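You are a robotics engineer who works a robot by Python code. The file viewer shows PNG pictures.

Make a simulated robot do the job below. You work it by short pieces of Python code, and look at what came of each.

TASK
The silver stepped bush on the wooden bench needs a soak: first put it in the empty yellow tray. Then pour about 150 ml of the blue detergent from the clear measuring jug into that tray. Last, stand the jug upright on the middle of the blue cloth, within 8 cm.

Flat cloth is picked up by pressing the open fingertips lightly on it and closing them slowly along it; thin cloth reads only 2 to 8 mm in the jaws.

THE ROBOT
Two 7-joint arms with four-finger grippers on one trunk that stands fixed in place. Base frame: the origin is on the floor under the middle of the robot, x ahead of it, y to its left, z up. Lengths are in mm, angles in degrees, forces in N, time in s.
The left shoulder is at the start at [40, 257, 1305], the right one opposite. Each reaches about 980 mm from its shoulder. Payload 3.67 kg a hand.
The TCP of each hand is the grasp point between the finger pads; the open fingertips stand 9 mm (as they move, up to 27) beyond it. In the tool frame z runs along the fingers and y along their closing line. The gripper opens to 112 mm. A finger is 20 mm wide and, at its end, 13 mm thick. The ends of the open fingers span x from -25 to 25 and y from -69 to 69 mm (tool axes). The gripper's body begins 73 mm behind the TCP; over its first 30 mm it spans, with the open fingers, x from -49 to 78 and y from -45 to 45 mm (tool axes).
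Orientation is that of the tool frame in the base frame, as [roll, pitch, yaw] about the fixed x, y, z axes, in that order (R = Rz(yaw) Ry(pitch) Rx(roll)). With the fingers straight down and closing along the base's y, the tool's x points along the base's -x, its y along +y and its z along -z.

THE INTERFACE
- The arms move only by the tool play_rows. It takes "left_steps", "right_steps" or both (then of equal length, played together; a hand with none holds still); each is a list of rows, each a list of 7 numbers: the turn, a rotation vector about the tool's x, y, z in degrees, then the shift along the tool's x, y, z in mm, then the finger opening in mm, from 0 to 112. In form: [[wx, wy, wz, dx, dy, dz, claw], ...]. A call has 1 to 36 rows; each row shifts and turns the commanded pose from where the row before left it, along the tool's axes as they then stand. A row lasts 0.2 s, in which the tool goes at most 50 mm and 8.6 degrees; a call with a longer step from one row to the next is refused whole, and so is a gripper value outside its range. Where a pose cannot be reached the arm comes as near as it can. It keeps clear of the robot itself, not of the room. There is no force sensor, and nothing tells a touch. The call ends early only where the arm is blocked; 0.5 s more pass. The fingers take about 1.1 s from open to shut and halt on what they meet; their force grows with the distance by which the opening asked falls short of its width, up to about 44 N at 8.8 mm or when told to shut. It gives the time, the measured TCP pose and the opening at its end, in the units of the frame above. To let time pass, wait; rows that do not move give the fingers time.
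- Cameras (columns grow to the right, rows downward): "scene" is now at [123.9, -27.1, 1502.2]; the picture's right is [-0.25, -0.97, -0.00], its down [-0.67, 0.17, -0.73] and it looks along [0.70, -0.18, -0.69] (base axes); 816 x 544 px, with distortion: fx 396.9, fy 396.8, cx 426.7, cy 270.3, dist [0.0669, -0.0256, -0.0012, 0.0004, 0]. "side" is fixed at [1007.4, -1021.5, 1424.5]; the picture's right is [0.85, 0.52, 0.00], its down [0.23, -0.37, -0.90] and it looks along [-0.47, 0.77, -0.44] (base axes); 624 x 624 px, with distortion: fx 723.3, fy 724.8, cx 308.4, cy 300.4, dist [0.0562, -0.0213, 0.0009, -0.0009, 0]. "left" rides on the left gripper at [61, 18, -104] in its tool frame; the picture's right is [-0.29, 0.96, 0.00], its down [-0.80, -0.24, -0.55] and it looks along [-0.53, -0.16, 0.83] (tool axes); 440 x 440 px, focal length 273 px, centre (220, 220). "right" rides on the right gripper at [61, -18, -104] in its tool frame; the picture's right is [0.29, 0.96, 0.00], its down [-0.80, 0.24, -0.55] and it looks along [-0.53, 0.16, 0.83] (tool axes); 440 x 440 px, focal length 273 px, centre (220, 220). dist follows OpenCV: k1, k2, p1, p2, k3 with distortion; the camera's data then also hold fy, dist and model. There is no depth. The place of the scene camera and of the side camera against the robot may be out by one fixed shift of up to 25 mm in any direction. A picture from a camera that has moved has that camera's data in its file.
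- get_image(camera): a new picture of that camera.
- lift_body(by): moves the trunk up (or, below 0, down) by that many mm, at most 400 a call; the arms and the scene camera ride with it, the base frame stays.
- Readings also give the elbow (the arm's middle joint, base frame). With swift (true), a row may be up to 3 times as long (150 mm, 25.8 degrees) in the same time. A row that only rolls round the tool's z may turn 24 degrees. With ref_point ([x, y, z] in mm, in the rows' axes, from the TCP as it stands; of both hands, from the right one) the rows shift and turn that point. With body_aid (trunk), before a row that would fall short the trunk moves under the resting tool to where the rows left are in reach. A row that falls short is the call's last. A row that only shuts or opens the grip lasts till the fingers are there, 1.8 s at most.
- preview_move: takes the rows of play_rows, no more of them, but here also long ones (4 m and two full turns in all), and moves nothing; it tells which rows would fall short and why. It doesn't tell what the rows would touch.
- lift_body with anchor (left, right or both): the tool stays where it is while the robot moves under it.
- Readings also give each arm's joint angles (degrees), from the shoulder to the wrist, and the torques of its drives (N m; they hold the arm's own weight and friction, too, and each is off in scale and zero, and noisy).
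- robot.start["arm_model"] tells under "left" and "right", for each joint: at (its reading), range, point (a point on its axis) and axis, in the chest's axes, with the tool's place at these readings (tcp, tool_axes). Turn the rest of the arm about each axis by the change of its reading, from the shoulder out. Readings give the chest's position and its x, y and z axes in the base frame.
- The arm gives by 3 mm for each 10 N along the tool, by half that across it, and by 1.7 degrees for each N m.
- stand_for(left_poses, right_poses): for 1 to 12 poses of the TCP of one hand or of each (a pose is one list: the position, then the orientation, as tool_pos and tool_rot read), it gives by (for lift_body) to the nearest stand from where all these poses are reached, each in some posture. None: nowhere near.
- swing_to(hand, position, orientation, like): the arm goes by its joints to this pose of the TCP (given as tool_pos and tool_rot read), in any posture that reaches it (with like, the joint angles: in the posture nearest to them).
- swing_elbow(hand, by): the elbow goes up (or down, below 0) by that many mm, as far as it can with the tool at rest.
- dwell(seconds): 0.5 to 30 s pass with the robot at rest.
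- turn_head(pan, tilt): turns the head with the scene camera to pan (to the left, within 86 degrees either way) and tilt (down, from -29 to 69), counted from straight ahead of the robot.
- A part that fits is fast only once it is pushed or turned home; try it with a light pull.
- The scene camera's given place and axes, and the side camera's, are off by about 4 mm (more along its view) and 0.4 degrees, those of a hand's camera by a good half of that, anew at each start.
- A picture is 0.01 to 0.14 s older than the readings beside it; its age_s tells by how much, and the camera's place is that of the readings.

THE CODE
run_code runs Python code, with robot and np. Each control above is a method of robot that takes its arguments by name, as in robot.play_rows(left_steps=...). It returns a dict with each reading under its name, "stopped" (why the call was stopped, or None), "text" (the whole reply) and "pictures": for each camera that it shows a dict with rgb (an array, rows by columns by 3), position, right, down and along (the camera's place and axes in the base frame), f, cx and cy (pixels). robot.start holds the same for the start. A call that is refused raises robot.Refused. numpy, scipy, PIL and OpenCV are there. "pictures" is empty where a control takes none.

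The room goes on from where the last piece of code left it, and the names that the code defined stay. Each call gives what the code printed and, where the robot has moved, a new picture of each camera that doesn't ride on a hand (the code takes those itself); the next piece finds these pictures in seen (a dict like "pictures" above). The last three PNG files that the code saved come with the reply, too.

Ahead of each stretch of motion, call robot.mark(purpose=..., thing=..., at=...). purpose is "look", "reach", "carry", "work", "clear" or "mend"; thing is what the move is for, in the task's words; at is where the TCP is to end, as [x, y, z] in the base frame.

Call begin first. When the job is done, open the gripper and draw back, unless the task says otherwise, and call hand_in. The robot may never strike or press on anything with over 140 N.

Request:
begin()

```text
The code runs in /workdir/runs/start0.
t: 0.0
left_tool_pos: [429.0, 29.8, 1230.0]
left_tool_rot: [-180.0, -0.1, -179.9]
left_gripper_width: 112.1
left_joint angles: [101.7, 32.3, -80.4, 113.2, -74.6, 100.3, -96.8]
left_joint torques: [20.94, 1.19, 12.34, -3.42, -0.11, 0.0, -0.06]
left_elbow: [346.0, 415.0, 1374.0]
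right_tool_pos: [360.5, -356.8, 1193.1]
right_tool_rot: [179.9, -0.1, -179.9]
right_gripper_width: 112.0
right_joint angles: [22.1, 105.5, -7.0, 135.0, -68.9, 90.6, -138.8]
right_joint torques: [9.33, 14.69, 8.97, -3.7, 0.11, 0.13, -0.04]
right_elbow: [34.7, -596.0, 1400.3]
trunk travel left (down, up): [-425.0, 89.0]
chest position: [5.0, -1.4, 1303.9]
chest axes: [[1.0, -0.0002, -0.0035], [0.0002, 1.0, 0.0013], [0.0035, -0.0013, 1.0]]
head pan, tilt: [-14.3, 43.2]
at 0 s; pictures: scene, side
```

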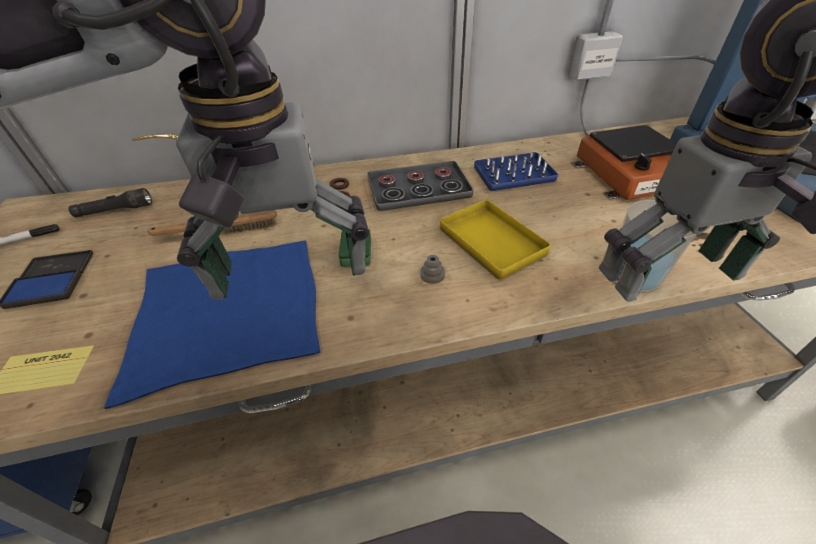

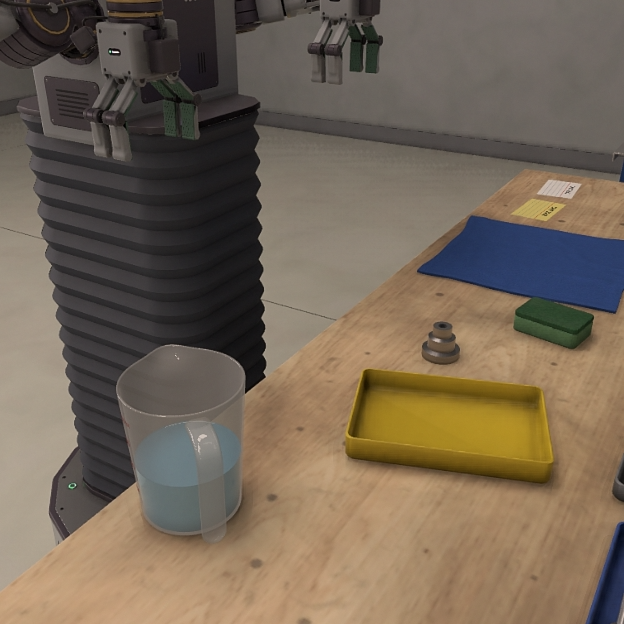

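```python
import pprint, cv2
from PIL import Image
s=robot.start
for k,v in s.items():
    if k=='pictures':
        for c,p in v.items():
            print(c,{a:(b if a!='rgb' else b.shape) for a,b in p.items()})
    elif k!='text': print(k, v)
ims={}
for c in ['scene','side','left','right']:
    r=robot.get_image(camera=c)
    print(c, r.keys())
    ims[c]=r['pictures'][c]
    print({a:(b if a!='rgb' else b.shape) for a,b in ims[c].items()})
    Image.fromarray(ims[c]['rgb']).save(f'{c}0.png')
Image.fromarray(np.hstack([ims['left']['rgb'],ims['right']['rgb']])).resize((1760,880),Image.LANCZOS).save('hands.png')
```

```text
stopped None
t 0.0
left_tool_pos [429.0, 29.8, 1230.0]
left_tool_rot [-180.0, -0.1, -179.9]
left_gripper_width 112.1
left_joint angles [101.7, 32.3, -80.4, 113.2, -74.6, 100.3, -96.8]
left_joint torques [20.94, 1.19, 12.34, -3.42, -0.11, 0.0, -0.06]
left_elbow [346.0, 415.0, 1374.0]
right_tool_pos [360.5, -356.8, 1193.1]
right_tool_rot [179.9, -0.1, -179.9]
right_gripper_width 112.0
right_joint angles [22.1, 105.5, -7.0, 135.0, -68.9, 90.6, -138.8]
right_joint torques [9.33, 14.69, 8.97, -3.7, 0.11, 0.13, -0.04]
right_elbow [34.7, -596.0, 1400.3]
trunk travel left (down, up) [-425.0, 89.0]
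chest position [5.0, -1.4, 1303.9]
chest axes [[1.0, -0.0002, -0.0035], [0.0002, 1.0, 0.0013], [0.0035, -0.0013, 1.0]]
head pan, tilt [-14.3, 43.2]
scene {'position': array([ 123.9,  -27.1, 1502.2]), 'right': array([-2.473e-01, -9.689e-01, -4.000e-04]), 'down': array([-0.6664,  0.1704, -0.7259]), 'along': array([ 0.7034, -0.1793, -0.6878]), 'f': 396.9, 'cx': 426.7, 'cy': 270.3, 'fy': 396.8, 'dist': array([ 0.0669, -0.0256, -0.0012,  0.0004,  0.    ]), 'model': 'radial', 'age_s': 0.026, 'rgb': (544, 816, 3)}
right {'position': array([ 300.9, -376.3, 1296.8]), 'right': array([-0.2874,  0.9579,  0.0013]), 'down': array([0.7973, 0.2384, 0.5546]), 'along': array([ 0.5309,  0.1604, -0.8321]), 'f': 273.1, 'cx': 220.0, 'cy': 220.0, 'age_s': 0.044, 'rgb': (440, 440, 3)}
left {'position': array([ 369.5,   47.4, 1334. ]), 'right': array([2.869e-01, 9.579e-01, 2.000e-04]), 'down': array([ 0.7983, -0.2392,  0.5528]), 'along': array([ 0.5296, -0.1585, -0.8333]), 'f': 273.1, 'cx': 220.0, 'cy': 220.0, 'age_s': 0.029, 'rgb': (440, 440, 3)}
side {'position': array([ 1007.4, -1021.5,  1424.5]), 'right': array([0.8514, 0.5245, 0.    ]), 'down': array([ 0.2303, -0.3737, -0.8985]), 'along': array([-0.4713,  0.765 , -0.439 ]), 'f': 723.3, 'cx': 308.4, 'cy': 300.4, 'fy': 724.8, 'dist': array([ 0.0562, -0.0213,  0.0009, -0.0009,  0.    ]), 'model': 'radial', 'age_s': 0.039, 'rgb': (624, 624, 3)}
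arm_model {'left': {'at': [101.68, 32.25, -80.43, 113.18, -74.61, 100.3, -96.77], 'range': [[-66.0, 170.0], [-23.0, 147.0], [-147.0, 147.0], [2.0, 144.0], [-164.0, 164.0], [-115.0, 115.0], [-172.0, 172.0]], 'point': [[35.4, 182.8, 0.8], [35.4, 258.3, 0.7], [122.7, 314.6, 19.0], [341.8, 419.0, 70.5], [387.4, 299.4, 102.4], [419.0, 34.1, 151.8], [419.3, 34.0, 96.8]], 'axis': [[0.0, -1.0, 0.0013], [-0.2059, 0.0013, 0.9786], [-0.8276, -0.5339, -0.1735], [0.2899, -0.1419, -0.9465], [-0.1162, 0.9764, -0.182], [0.9929, 0.1192, 0.0058], [-0.0062, 0.0025, 1.0]], 'slides': [False, False, False, False, False, False, False], 'tcp': [420.3, 33.6, -69.7], 'tool_axes': [[-1.0, -0.0014, -0.0062], [-0.0013, 1.0, -0.0025], [0.0062, -0.0025, -1.0]]}, 'right': {'at': [22.11, 105.5, -7.0, 134.98, -68.86, 90.61, -138.82], 'range': [[-66.0, 170.0], [-23.0, 147.0], [-147.0, 147.0], [2.0, 144.0], [-164.0, 164.0], [-115.0, 115.0], [-172.0, 172.0]], 'point': [[35.4, -179.3, 1.3], [35.4, -254.8, 1.4], [24.7, -356.4, 27.6], [30.9, -594.4, 97.4], [146.8, -533.0, 111.0], [351.3, -354.2, 114.8], [351.6, -354.3, 59.8]], 'axis': [[0.0, -1.0, 0.0013], [-0.9251, -0.0005, -0.3796], [-0.1014, -0.9633, 0.2484], [-0.2503, 0.2664, 0.9308], [0.7527, 0.6582, 0.0141], [-0.6582, 0.7528, -0.0051], [0.0059, -0.0016, -1.0]], 'slides': [False, False, False, False, False, False, False], 'tcp': [352.6, -354.6, -106.7], 'tool_axes': [[-1.0, 0.0004, -0.0059], [0.0004, 1.0, -0.0016], [0.0059, -0.0016, -1.0]]}}
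scene dict_keys(['stopped', 'text', 'taken', 'pictures'])
{'position': array([ 123.9,  -27.1, 1502.2]), 'right': array([-2.473e-01, -9.689e-01, -4.000e-04]), 'down': array([-0.6664,  0.1704, -0.7259]), 'along': array([ 0.7034, -0.1793, -0.6878]), 'f': 396.9, 'cx': 426.7, 'cy': 270.3, 'fy': 396.8, 'dist': array([ 0.0669, -0.0256, -0.0012,  0.0004,  0.    ]), 'model': 'radial', 'age_s': 0.026, 'rgb': (544, 816, 3)}
side dict_keys(['stopped', 'text', 'taken', 'pictures'])
{'position': array([ 1007.4, -1021.5,  1424.5]), 'right': array([0.8514, 0.5245, 0.    ]), 'down': array([ 0.2303, -0.3737, -0.8985]), 'along': array([-0.4713,  0.765 , -0.439 ]), 'f': 723.3, 'cx': 308.4, 'cy': 300.4, 'fy': 724.8, 'dist': array([ 0.0562, -0.0213,  0.0009, -0.0009,  0.    ]), 'model': 'radial', 'age_s': 0.039, 'rgb': (624, 624, 3)}
left dict_keys(['stopped', 'text', 'taken', 'pictures'])
{'position': array([ 369.5,   47.4, 1334. ]), 'right': array([2.869e-01, 9.579e-01, 2.000e-04]), 'down': array([ 0.7983, -0.2392,  0.5528]), 'along': array([ 0.5296, -0.1585, -0.8333]), 'f': 273.1, 'cx': 220.0, 'cy': 220.0, 'age_s': 0.029, 'rgb': (440, 440, 3)}
right dict_keys(['stopped', 'text', 'taken', 'pictures'])
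{'position': array([ 300.9, -376.3, 1296.8]), 'right': array([-0.2874,  0.9579,  0.0013]), 'down': array([0.7973, 0.2384, 0.5546]), 'along': array([ 0.5309,  0.1604, -0.8321]), 'f': 273.1, 'cx': 220.0, 'cy': 220.0, 'age_s': 0.044, 'rgb': (440, 440, 3)}
at 0 s; pictures: left0.png, right0.png, hands.png
```

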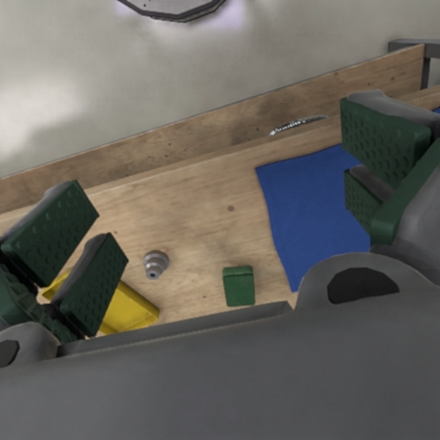

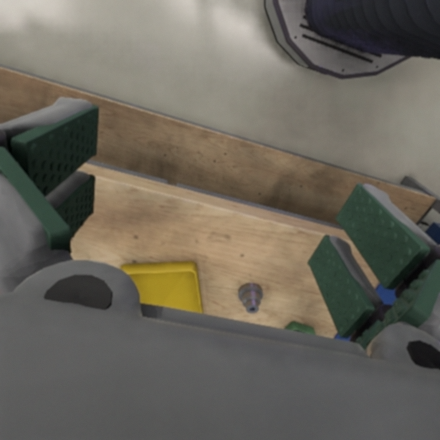

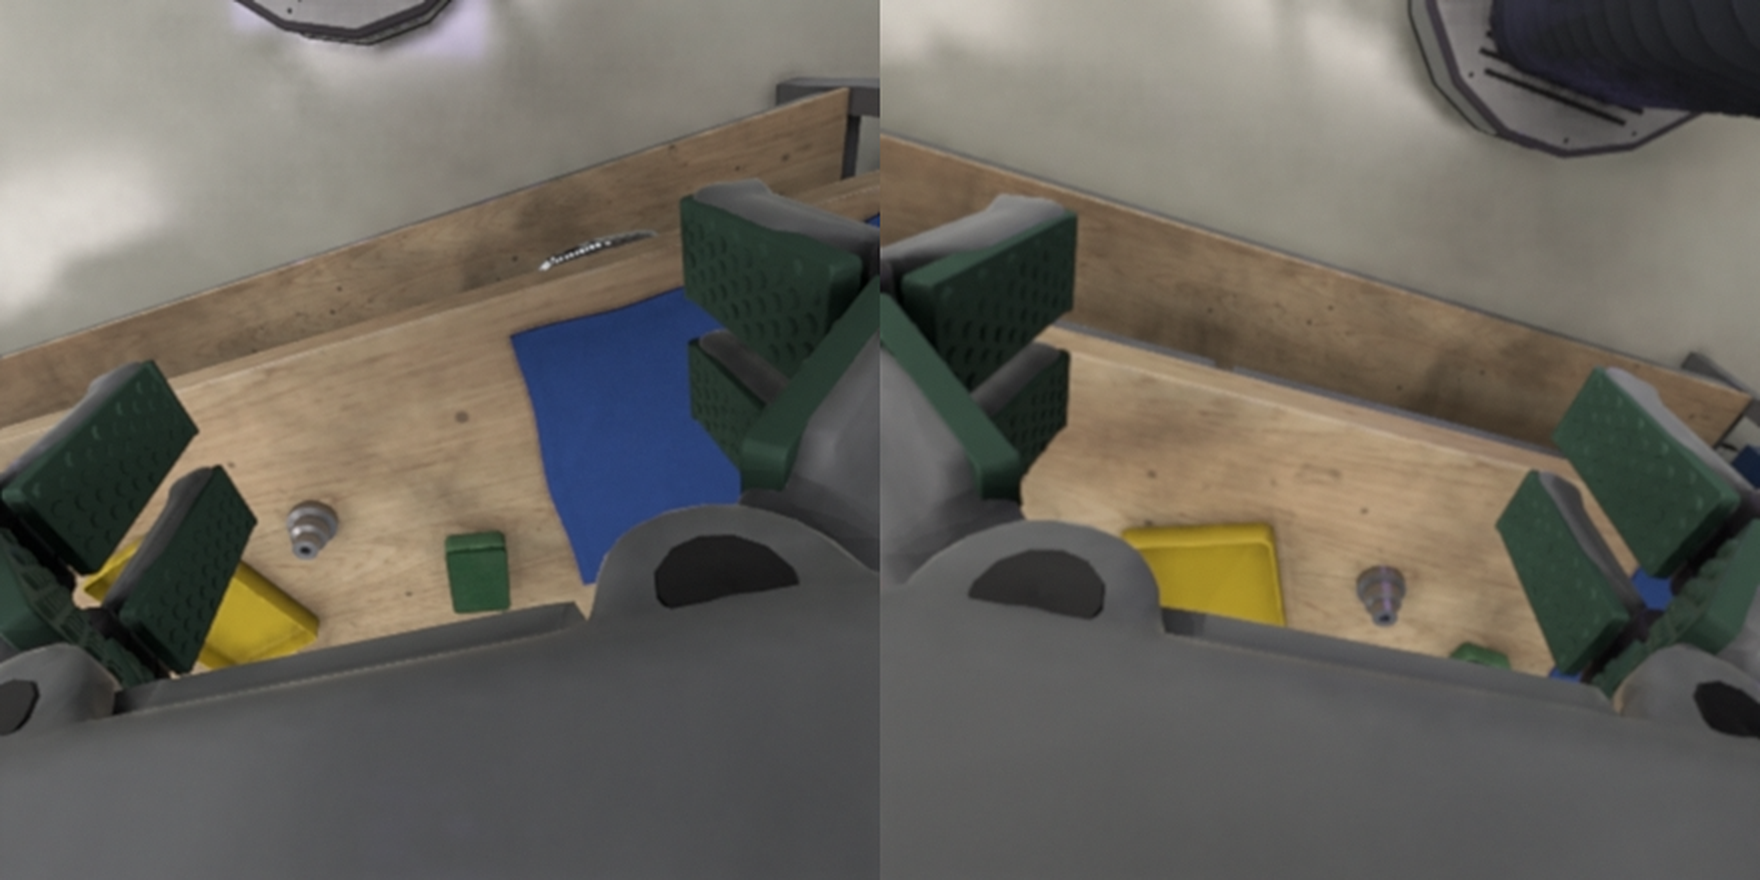

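```python
def grab(c,n=6):
    ps=[robot.get_image(camera=c)['pictures'][c] for i in range(n)]
    p=dict(ps[-1]); p['rgb']=np.mean([q['rgb'].astype(float) for q in ps],0).round().astype(np.uint8)
    return p
from PIL import ImageDraw
def crop(p,box,sc,name=None,step=10,pts=None,gain=1.0):
    im=Image.fromarray(np.clip(p['rgb']*gain,0,255).astype(np.uint8)).crop(box); im=im.resize((im.width*sc,im.height*sc),Image.BICUBIC)
    d=ImageDraw.Draw(im)
    for u in range((box[0]//step+1)*step,box[2],step):
        x=(u+.5-box[0])*sc; d.line([x,0,x,6],fill='red'); d.text((x-8,7),str(u),fill='red')
    for v in range((box[1]//step+1)*step,box[3],step):
        y=(v+.5-box[1])*sc; d.line([0,y,6,y],fill='red'); d.text((8,y-5),str(v),fill='red')
    if pts is not None:
        for u,v in pts:
            x=(u+.5-box[0])*sc;y=(v+.5-box[1])*sc
            d.ellipse([x-1.2,y-1.2,x+1.2,y+1.2],fill=(255,0,0))
    if name: im.save(name)
    return im
I0={c:grab(c) for c in ['scene','side','left','right']}
crop(I0['side'],(100,330,270,560),5,'a.png')
crop(I0['side'],(330,300,570,495),5,'b.png')
crop(I0['scene'],(400,180,720,310),5,'c.png')
```

```text
at 0 s; pictures: a.png, b.png, c.png
```

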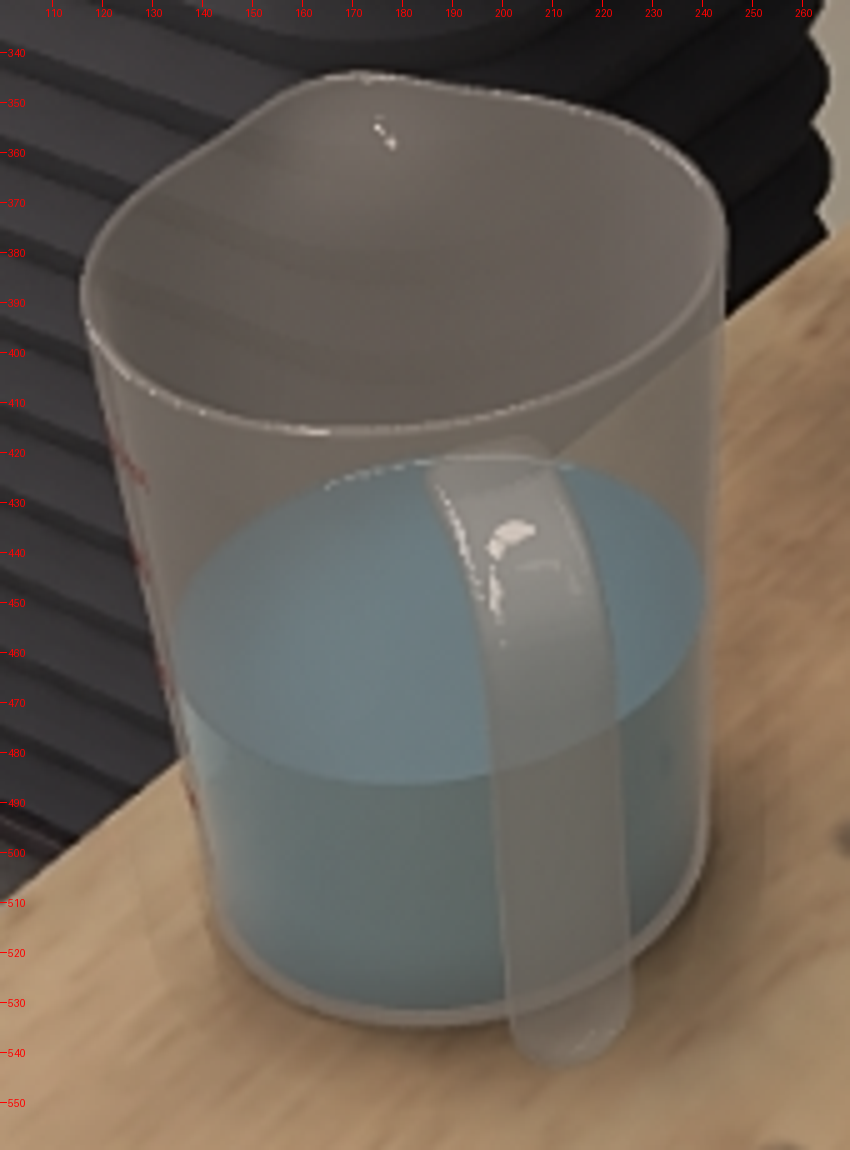

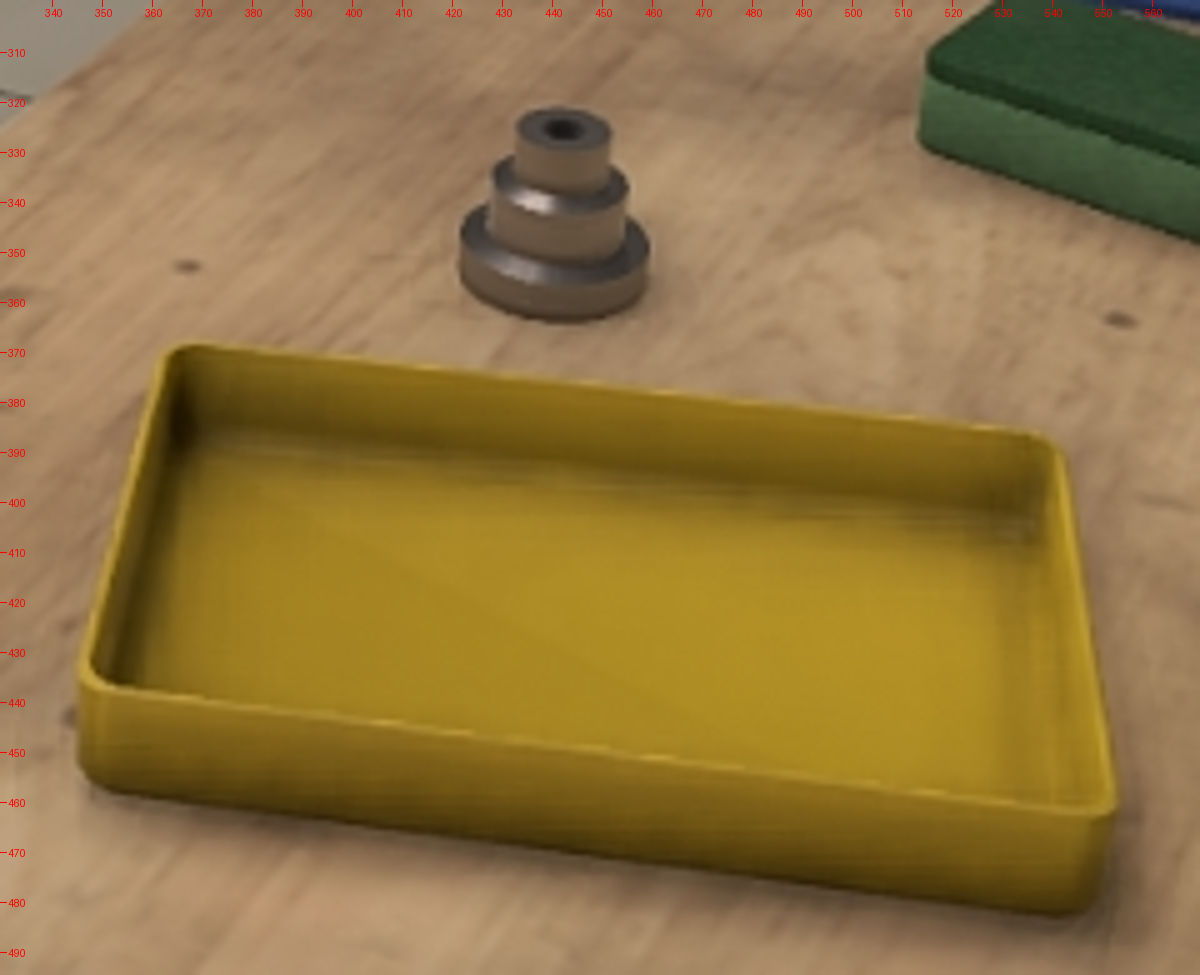

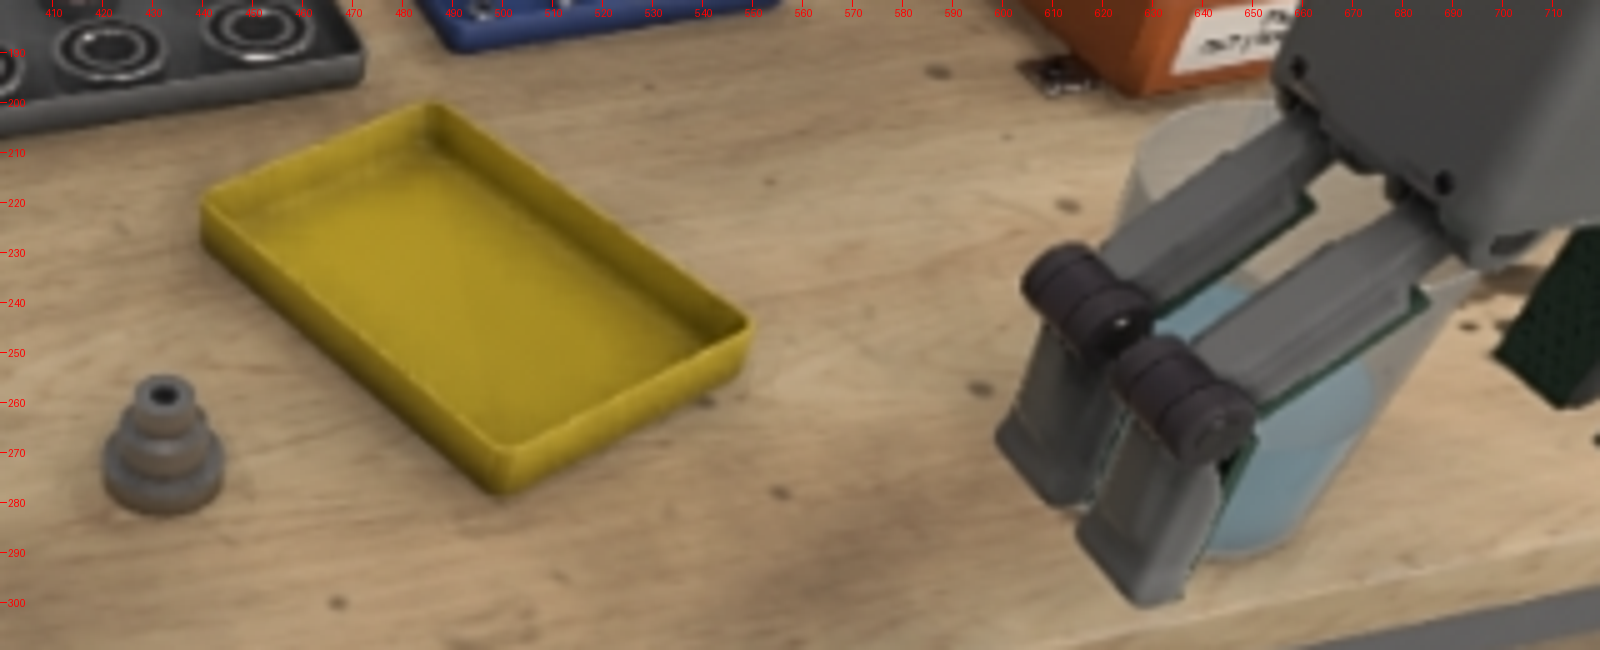

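```python
crop(I0['left'],(100,130,320,345),6,'a.png')
crop(I0['right'],(70,150,330,340),6,'b.png')
crop(I0['scene'],(90,210,460,420),4,'c.png')
```

```text
at 0 s; pictures: a.png, b.png, c.png
```

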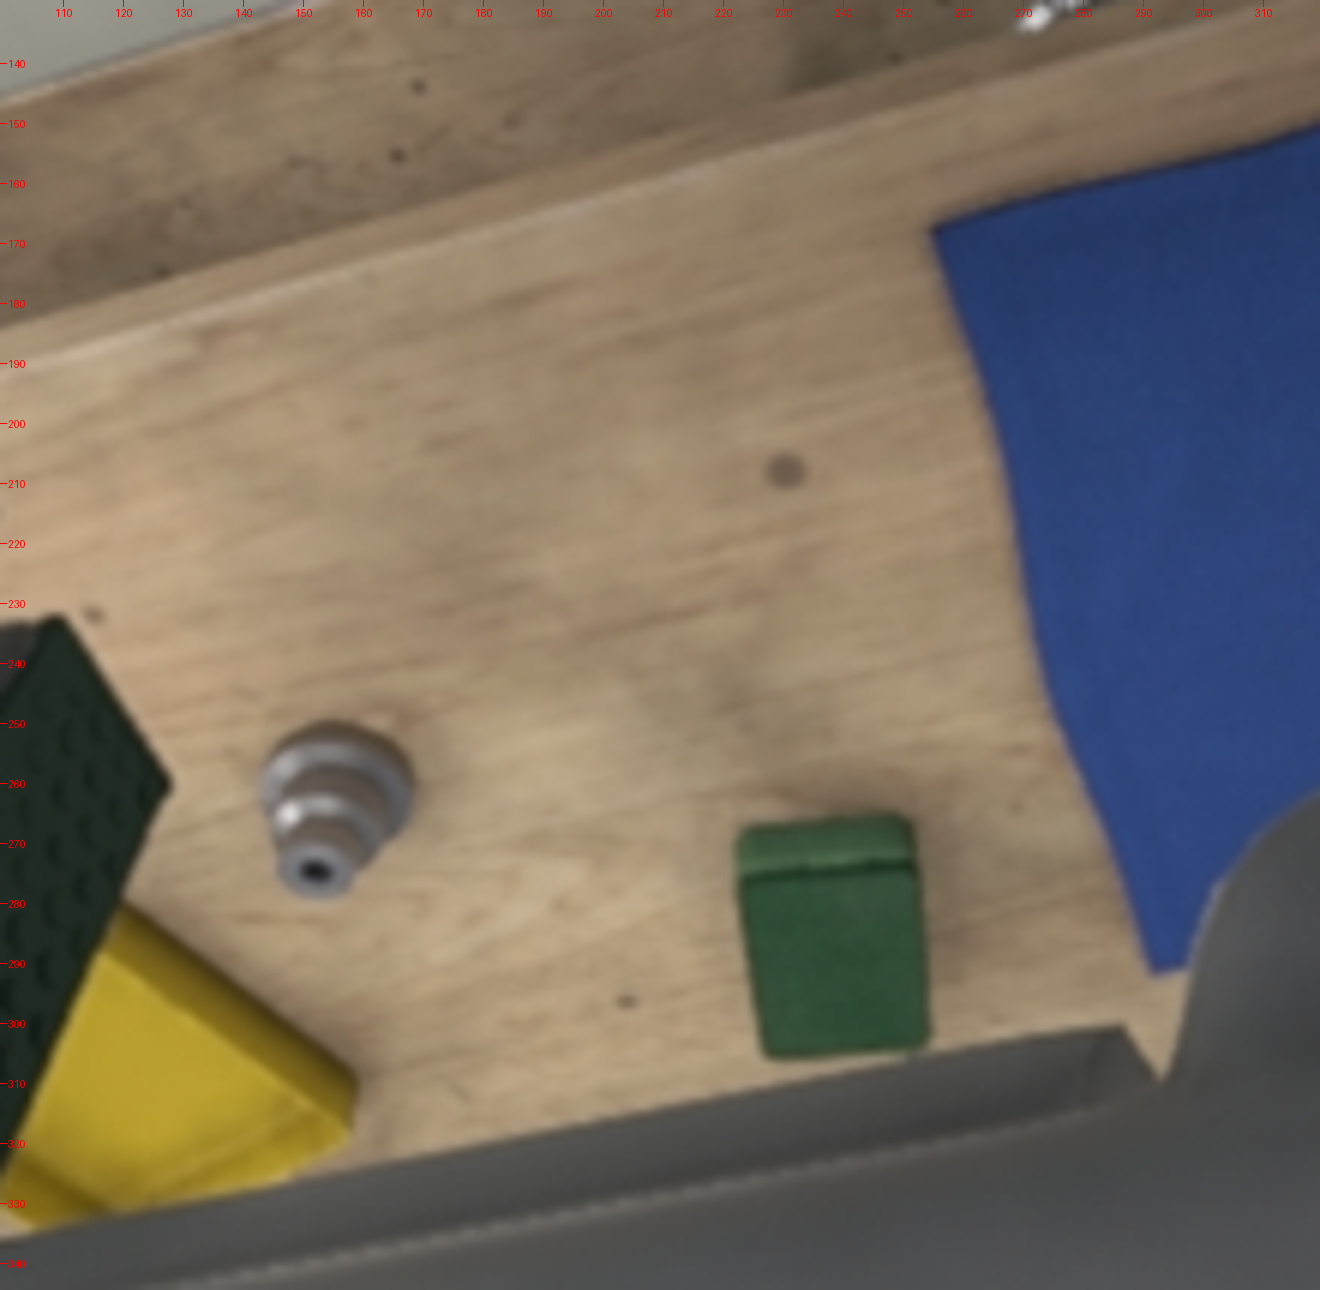

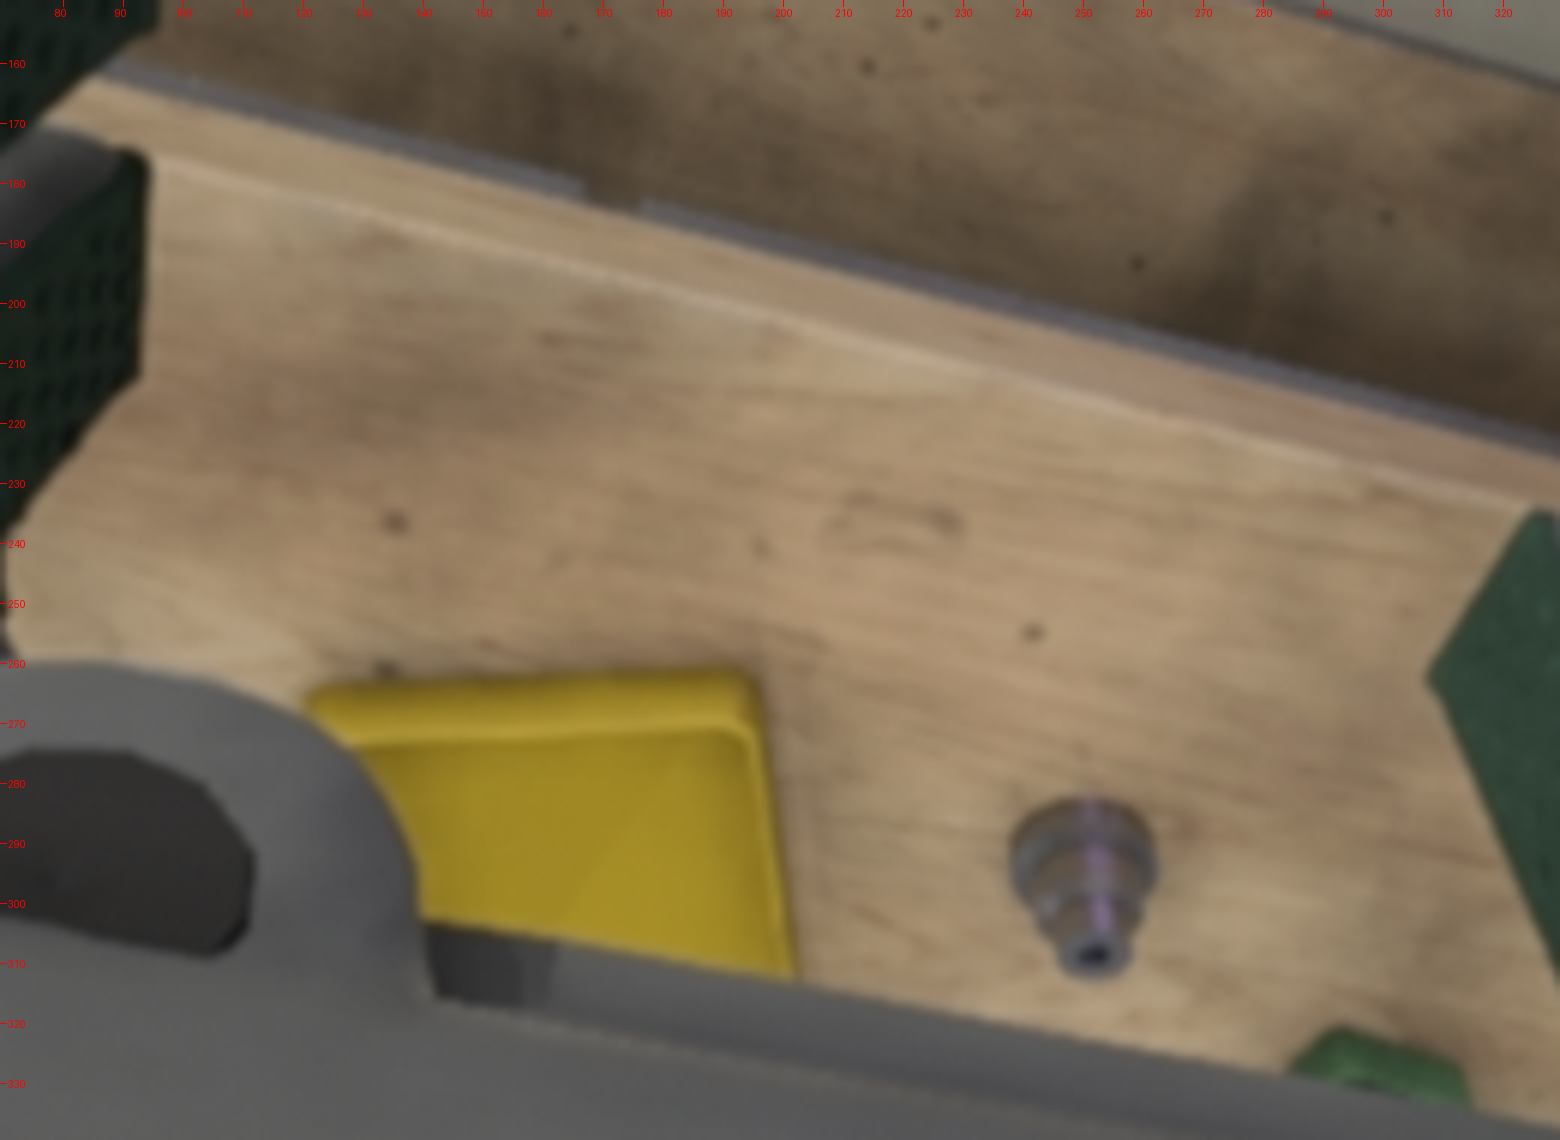

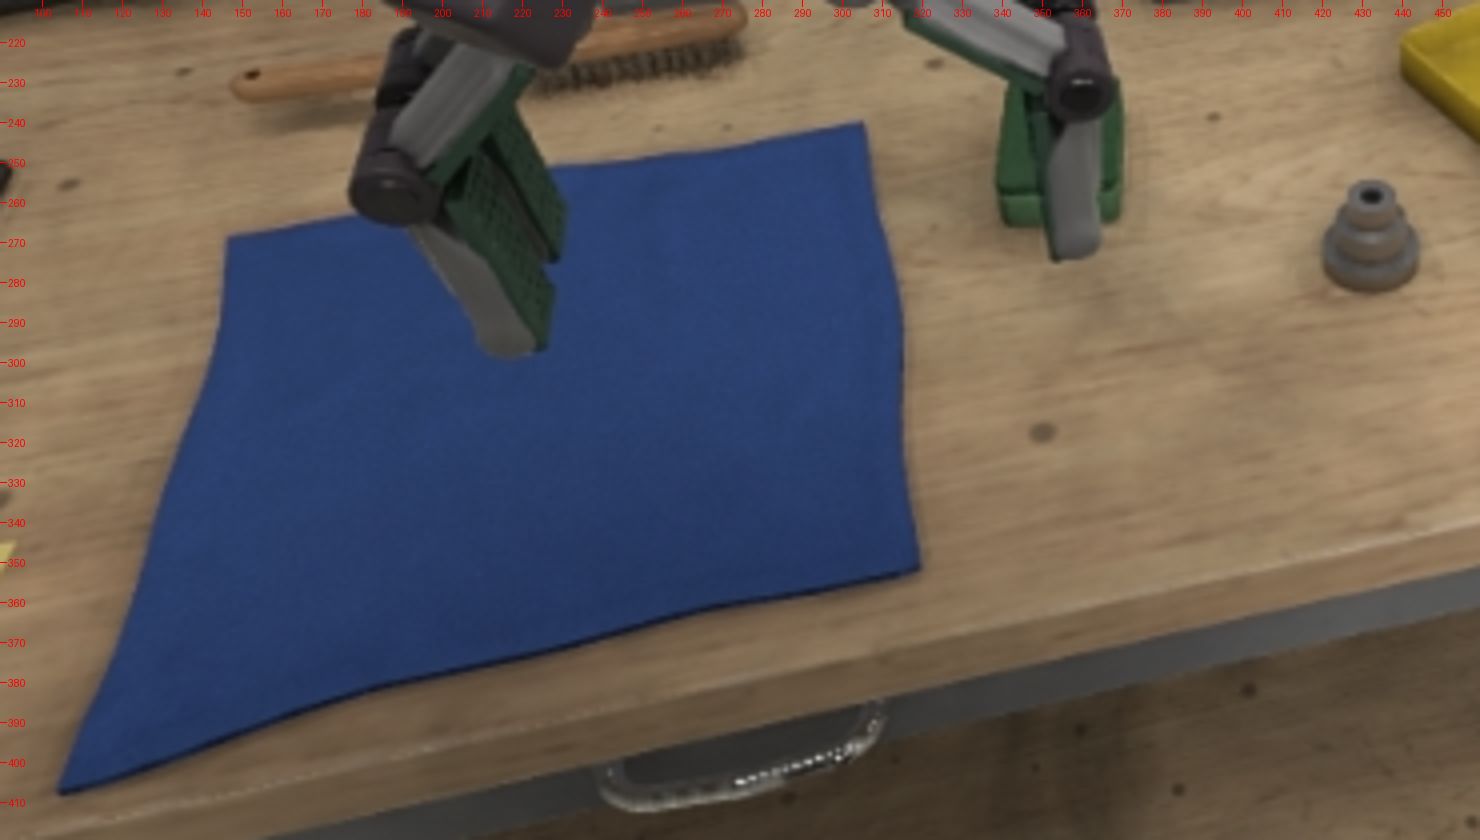

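```python
from scipy.spatial.transform import Rotation as Rot
from scipy.optimize import least_squares
np.set_printoptions(precision=2,suppress=True,linewidth=160)
def camR(p):
    M=np.array([p['right'],p['down'],p['along']],float); U,_,V=np.linalg.svd(M); return U@V
def proj(p,X):
    X=np.atleast_2d(np.array(X,float)); Y=(X-p['position'])@camR(p).T
    x=Y[:,0]/Y[:,2]; y=Y[:,1]/Y[:,2]
    if 'dist' in p:
        k1,k2,p1,p2,k3=p['dist']; r2=x*x+y*y; f=1+k1*r2+k2*r2**2+k3*r2**3
        x,y=x*f+2*p1*x*y+p2*(r2+2*x*x), y*f+p1*(r2+2*y*y)+2*p2*x*y
    return np.c_[p['f']*x+p['cx'],p.get('fy',p['f'])*y+p['cy']]
def ray(p,uv):
    K=np.array([[p['f'],0,p['cx']],[0,p.get('fy',p['f']),p['cy']],[0,0,1.]])
    xy=cv2.undistortPoints(np.array([[uv]],float),K,np.array(p.get('dist',np.zeros(5)),float))[0,0]
    d=camR(p).T@np.r_[xy,1]; return d/np.linalg.norm(d)
def onz(p,uv,z):
    d=ray(p,uv); return p['position']+d*(z-p['position'][2])/d[2]
def tri(obs):
    A=np.zeros((3,3));b=np.zeros(3)
    for p,uv in obs:
        d=ray(p,uv);M=np.eye(3)-np.outer(d,d);A+=M;b+=M@p['position']
    return np.linalg.solve(A,b)
F={'bush':{'side':(442,325.3),'scene':(432.2,258.3),'left':(152,274.6),'right':(251.8,308.2)},
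'A':{'side':(367,352.7),'scene':(467,300),'left':(115,231.8),'right':(241.5,255)},
'B':{'scene':(350,317.4),'left':(230.3,208)},
'C':{'side':(553.3,363.3),'scene':(393,238.7),'left':(203.8,296.3)},
'D':{'scene':(555.6,278),'right':(135.2,236.5)},
'E':{'scene':(540.5,259.7),'right':(133.5,261.3),'side':(343.5,443)},
'c1':{'scene':(319.5,351.7),'left':(254.6,167.8)},
'c2':{'scene':(305.3,240),'left':(291.5,292)}}
for k,o in F.items():
    X=tri([(I0[c],uv) for c,uv in o.items()]); print(k,X, proj(I0['side'],X))
    if 'left' in o and 'right' in o: print('  hands',tri([(I0[c],o[c]) for c in ['left','right']]),' fixed',tri([(I0[c],o[c]) for c in ['scene','side']]))
crop(I0['side'],(400,200,624,330),6,'a.png')
crop(I0['side'],(230,400,380,624),5,'b.png')
```

```text
bush [ 702.22 -187.9   956.81] [[438.62 328.67]]
  hands [ 700.8  -190.64  948.82]  fixed [ 706.58 -187.37  963.13]
A [ 614.35 -236.04  912.3 ] [[363.76 355.04]]
  hands [ 612.86 -238.96  904.37]  fixed [ 619.11 -235.78  917.4 ]
B [593.6   -4.77 958.1 ] [[419.67 265.78]]
C [ 841.19 -128.93  913.31] [[549.47 365.17]]
D [ 630.1  -435.64  911.86] [[296.49 432.53]]
E [ 688.44 -429.65  914.73] [[342.46 444.02]]
c1 [535.46  49.43 958.57] [[401.28 247.86]]
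c2 [781.98  58.34 993.19] [[551.14 256.33]]
at 0 s; pictures: a.png, b.png
```

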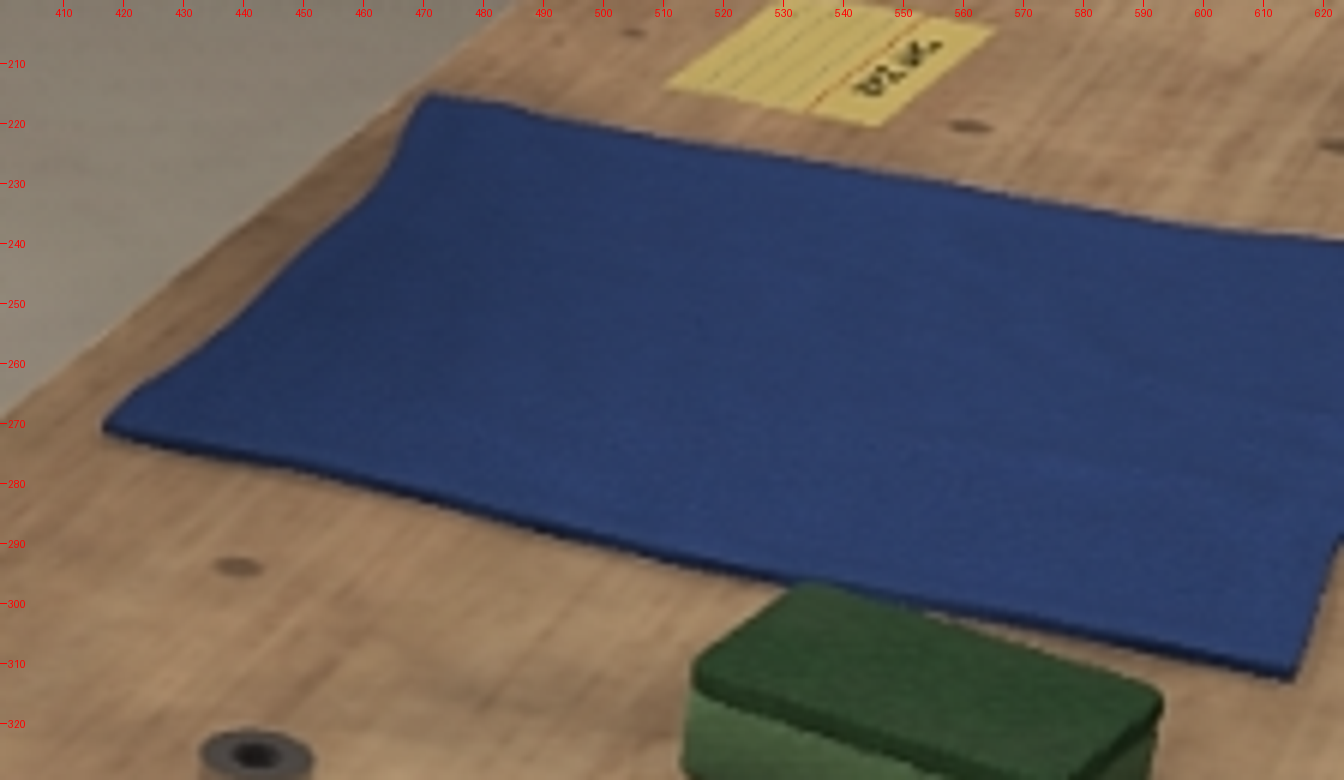

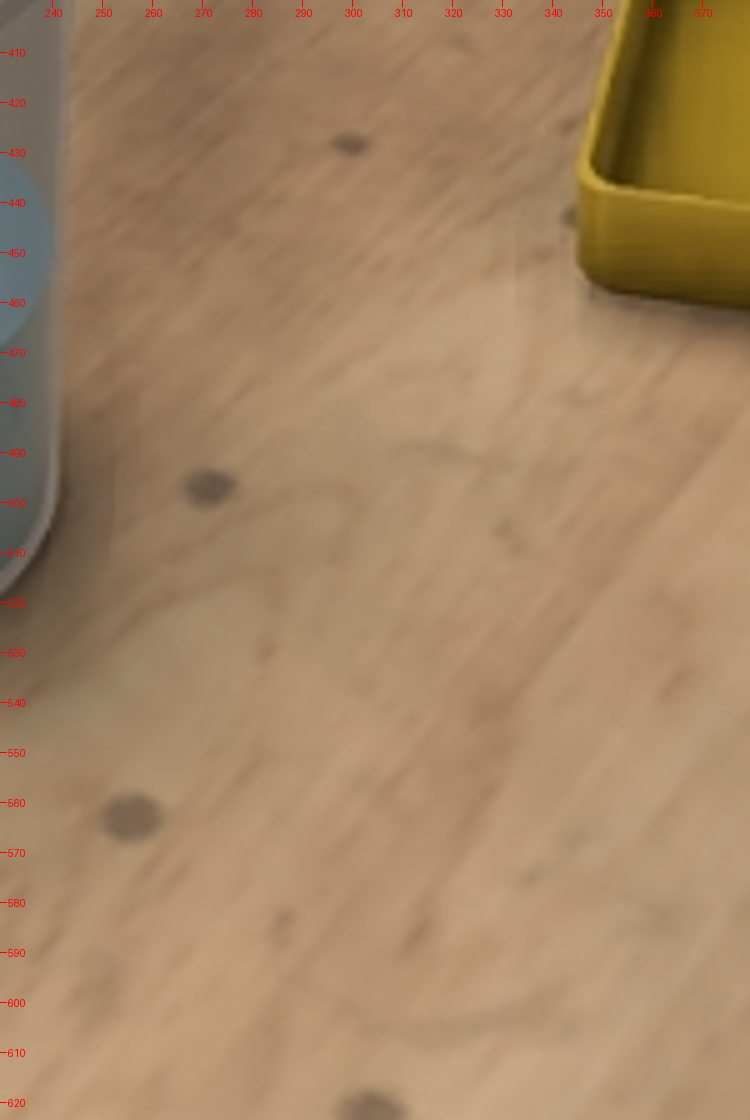

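```python
F['B']['side']=(439,293.8);F['D']['side']=(299.5,428.3);F['c1']['side']=(416.7,270.3);F['c2']['side']=(615.3,311.3)
F['F']={'side':(271.3,497),'scene':(595.5,257)}
F['c3']={'side':(470.5,215),'scene':(104,407.3)}
del F['E']['side']
plane={'A':0,'B':0,'C':0,'D':0,'E':0,'F':0,'c1':2.5,'c2':2.5,'c3':2.5}
def adj(p,dp,dr):
    q=dict(p); R=Rot.from_rotvec(np.radians(dr)).as_matrix()
    q['position']=p['position']+dp
    for k in ['right','down','along']: q[k]=R@p[k]
    return q
cams=['scene','side','left','right']; keys=list(F)
def unpack(x):
    sh=x[:3]; C={}
    for i,c in enumerate(cams):
        v=x[4+6*i:10+6*i]; C[c]=adj(I0[c],v[:3]+(sh if i<2 else 0),v[3:])
    return C,x[28:].reshape(-1,3)
def res(x):
    C,P=unpack(x); r=[x[:3]/12]
    for i in range(4):
        v=x[4+6*i:10+6*i]; r+= [v[:3]/(3 if i<2 else 1.6),v[3:]/(0.3 if i<2 else .17)]
    for k,X in zip(keys,P):
        for c,uv in F[k].items(): r.append((proj(C[c],X)[0]-uv)/0.5)
        if k in plane: r.append([(X[2]-x[3]-plane[k])/0.5])
    return np.concatenate(r)
x0=np.r_[0,0,0,905,np.zeros(24),np.concatenate([tri([(I0[c],uv) for c,uv in F[k].items()]) for k in keys])]
sol=least_squares(res,x0); x=sol.x; C0,P=unpack(x)
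print(sol.cost,x[:4],x[4:28].reshape(4,6)); print(np.sqrt(np.diag(np.linalg.inv(sol.jac.T@sol.jac)))[[0,1,2,3,28,29,30]])
for k,X in zip(keys,P): print(k,X,{c:(proj(C0[c],X)[0]-uv).round(1).tolist() for c,uv in F[k].items()})
ZT=x[3]
CORR={c:(x[4+6*i:7+6*i]+(x[:3] if i<2 else 0),x[7+6*i:10+6*i]) for i,c in enumerate(cams)}
print('cloth',[onz(C0['scene'],uv,ZT+2) for uv in [(319.5,351.7),(305.3,240),(146.3,268.5),(104,407.3)]])
for n,o in {'t1':{'side':(363,368),'scene':(501,270)},'t2':{'side':(541,386.5),'scene':(439,219)},'t3':{'side':(553,462.5),'scene':(486,198.5)},'t4':{'side':(345,435.5),'scene':(551,244)}}.items():
    print(n,tri([(C0[c],uv) for c,uv in o.items()]))
```

```text
4.194259460034005 [ -5.75  -3.42 -11.74 903.51] [[-0.4  -0.53 -0.66  0.05  0.04  0.13]
 [ 0.04  0.31 -0.08 -0.14 -0.   -0.08]
 [ 0.94  0.06  0.53 -0.01 -0.15  0.04]
 [-0.84  0.   -0.32  0.02  0.08 -0.  ]]
[3.17 3.37 3.2  2.32 2.08 1.73 2.2 ]
bush [ 701.75 -190.23  948.61] {'side': [0.1, -0.0], 'scene': [0.2, 0.2], 'left': [-0.0, -0.2], 'right': [0.1, 0.2]}
A [ 614.15 -238.83  903.39] {'side': [-0.0, -0.2], 'scene': [0.1, -0.1], 'left': [0.1, 0.1], 'right': [0.0, -0.2]}
B [626.37  -8.73 903.3 ] {'scene': [0.1, 0.0], 'left': [0.0, 0.1], 'side': [-0.0, -0.3]}
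C [ 840.95 -132.07  903.3 ] {'side': [-0.1, -0.2], 'scene': [0.1, -0.2], 'left': [0.1, 0.2]}
D [ 627.58 -436.48  903.56] {'scene': [-0.1, 0.0], 'right': [-0.0, -0.1], 'side': [-0.0, 0.0]}
E [ 688.26 -432.2   903.51] {'scene': [-0.0, -0.2], 'right': [0.0, -0.1]}
c1 [560.14  51.41 906.08] {'scene': [-0.2, -0.2], 'left': [-0.1, -0.1], 'side': [-0.1, 0.2]}
c2 [881.28  65.93 906.09] {'scene': [-0.2, 0.0], 'left': [-0.0, 0.1], 'side': [-0.1, 0.2]}
F [ 665.33 -550.57  903.69] {'side': [0.0, 0.1], 'scene': [-0.1, 0.3]}
c3 [539.48 371.81 906.13] {'side': [0.1, 0.2], 'scene': [0.0, 0.2]}
cloth [array([560.1 ,  51.19, 905.51]), array([882.13,  65.64, 905.51]), array([864.03, 387.24, 905.51]), array([540.22, 372.37, 905.51])]
t1 [ 650.11 -321.04  932.83]
t2 [ 851.66 -245.61  931.92]
t3 [ 902.13 -382.17  933.11]
t4 [ 699.09 -455.97  933.72]
at 0 s; pictures: none, as the robot has not moved
```

```python
def cp(pts,box,sc): return np.array(pts,float)/sc+np.array(box[:2])-0.5
bx=(100,330)
rim=cp([(83,290),(100,350),(150,393),(203,412),(320,432),(430,425),(520,408),(600,380),(680,325),(722,255),(715,200),(680,160),(110,225)],bx,5)
spout=cp([(620,122),(540,100),(450,87),(400,78),(360,75),(320,80),(280,100),(230,137),(160,178)],bx,5)
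bot=cp([(225,935),(250,970),(320,1010),(420,1027),(500,1018),(640,960),(690,905),(708,850)],bx,5)
liq=cp([(180,655),(200,715),(280,765),(400,786),(490,774),(620,720),(680,660),(703,590),(680,530),(620,480),(570,466),(420,463),(330,487),(250,535),(200,590)],bx,5)
S=C0['side']
def rj(q):
    c=q[:2]; r=[]
    for pts,z,R in [(bot,ZT+1,q[2]),(rim,q[3],q[4]),(liq,q[5],q[6])]:
        r+=[np.linalg.norm(onz(S,uv,z)[:2]-c)-R for uv in pts]
    return r
so=least_squares(rj,[620,-620,45,1050,55,970,48]); q=so.x; print(q,np.round(so.fun,1))
for uv in spout:
    X=onz(S,uv,q[3]); d=X[:2]-q[:2]; print(X,np.linalg.norm(d),np.degrees(np.arctan2(d[1],d[0])))
def circ(c,z,r,n=60):
    t=np.linspace(0,2*np.pi,n,endpoint=False); return np.c_[c[0]+r*np.cos(t),c[1]+r*np.sin(t),np.full(n,z)]
W=np.vstack([circ(q,ZT+1,q[2]),circ(q,q[3],q[4]),circ(q,q[5],q[6])])
crop(I0['side'],(100,330,270,560),5,'a.png',pts=proj(S,W))
crop(I0['scene'],(590,170,760,310),7,'b.png',pts=proj(C0['scene'],W))
b=P[0]
W=np.vstack([circ(b,ZT,24),circ(b,ZT+12,24),circ(b,ZT+12,17),circ(b,ZT+30,17),circ(b,ZT+45,11.5)])
crop(I0['side'],(410,310,475,375),14,'c.png',pts=proj(S,W))
```

```text
[ 598.11 -595.01   50.21 1046.92   58.59  963.56   50.74] [-0.3 -0.  -0.3 -0.2 -0.4  0.9  0.6 -0.2  0.7  1.3  1.4  0.3 -0.2 -1.1 -0.7  0.  -0.1 -0.2 -0.5 -1.3  0.3 -0.3  0.6 -0.   0.3 -0.2 -0.2 -0.2  0.3  0.5  1.7
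  0.8 -0.2 -0.4 -1.4 -1.2]
[ 602.61 -537.16 1046.92] 58.02053667198688 85.54846371692462
[ 583.52 -538.57 1046.92] 58.292323849086756 104.49363871168778
[ 564.67 -543.89 1046.92] 61.08280646502444 123.19728375572883
[ 553.61 -546.32 1046.92] 65.96109282282238 132.42418744562016
[ 545.86 -549.58 1046.92] 69.23653214302591 139.00178679698712
[ 540.3  -555.35 1046.92] 70.10851699582459 145.54857041985912
[ 538.92 -565.62 1046.92] 66.08517354945083 153.60205620679767
[ 540.47 -581.66 1046.92] 59.16747749142057 166.95993749118225
[ 539.72 -600.2  1046.92] 58.62008620891006 -174.91924579714905
at 0 s; pictures: a.png, b.png, c.png
```

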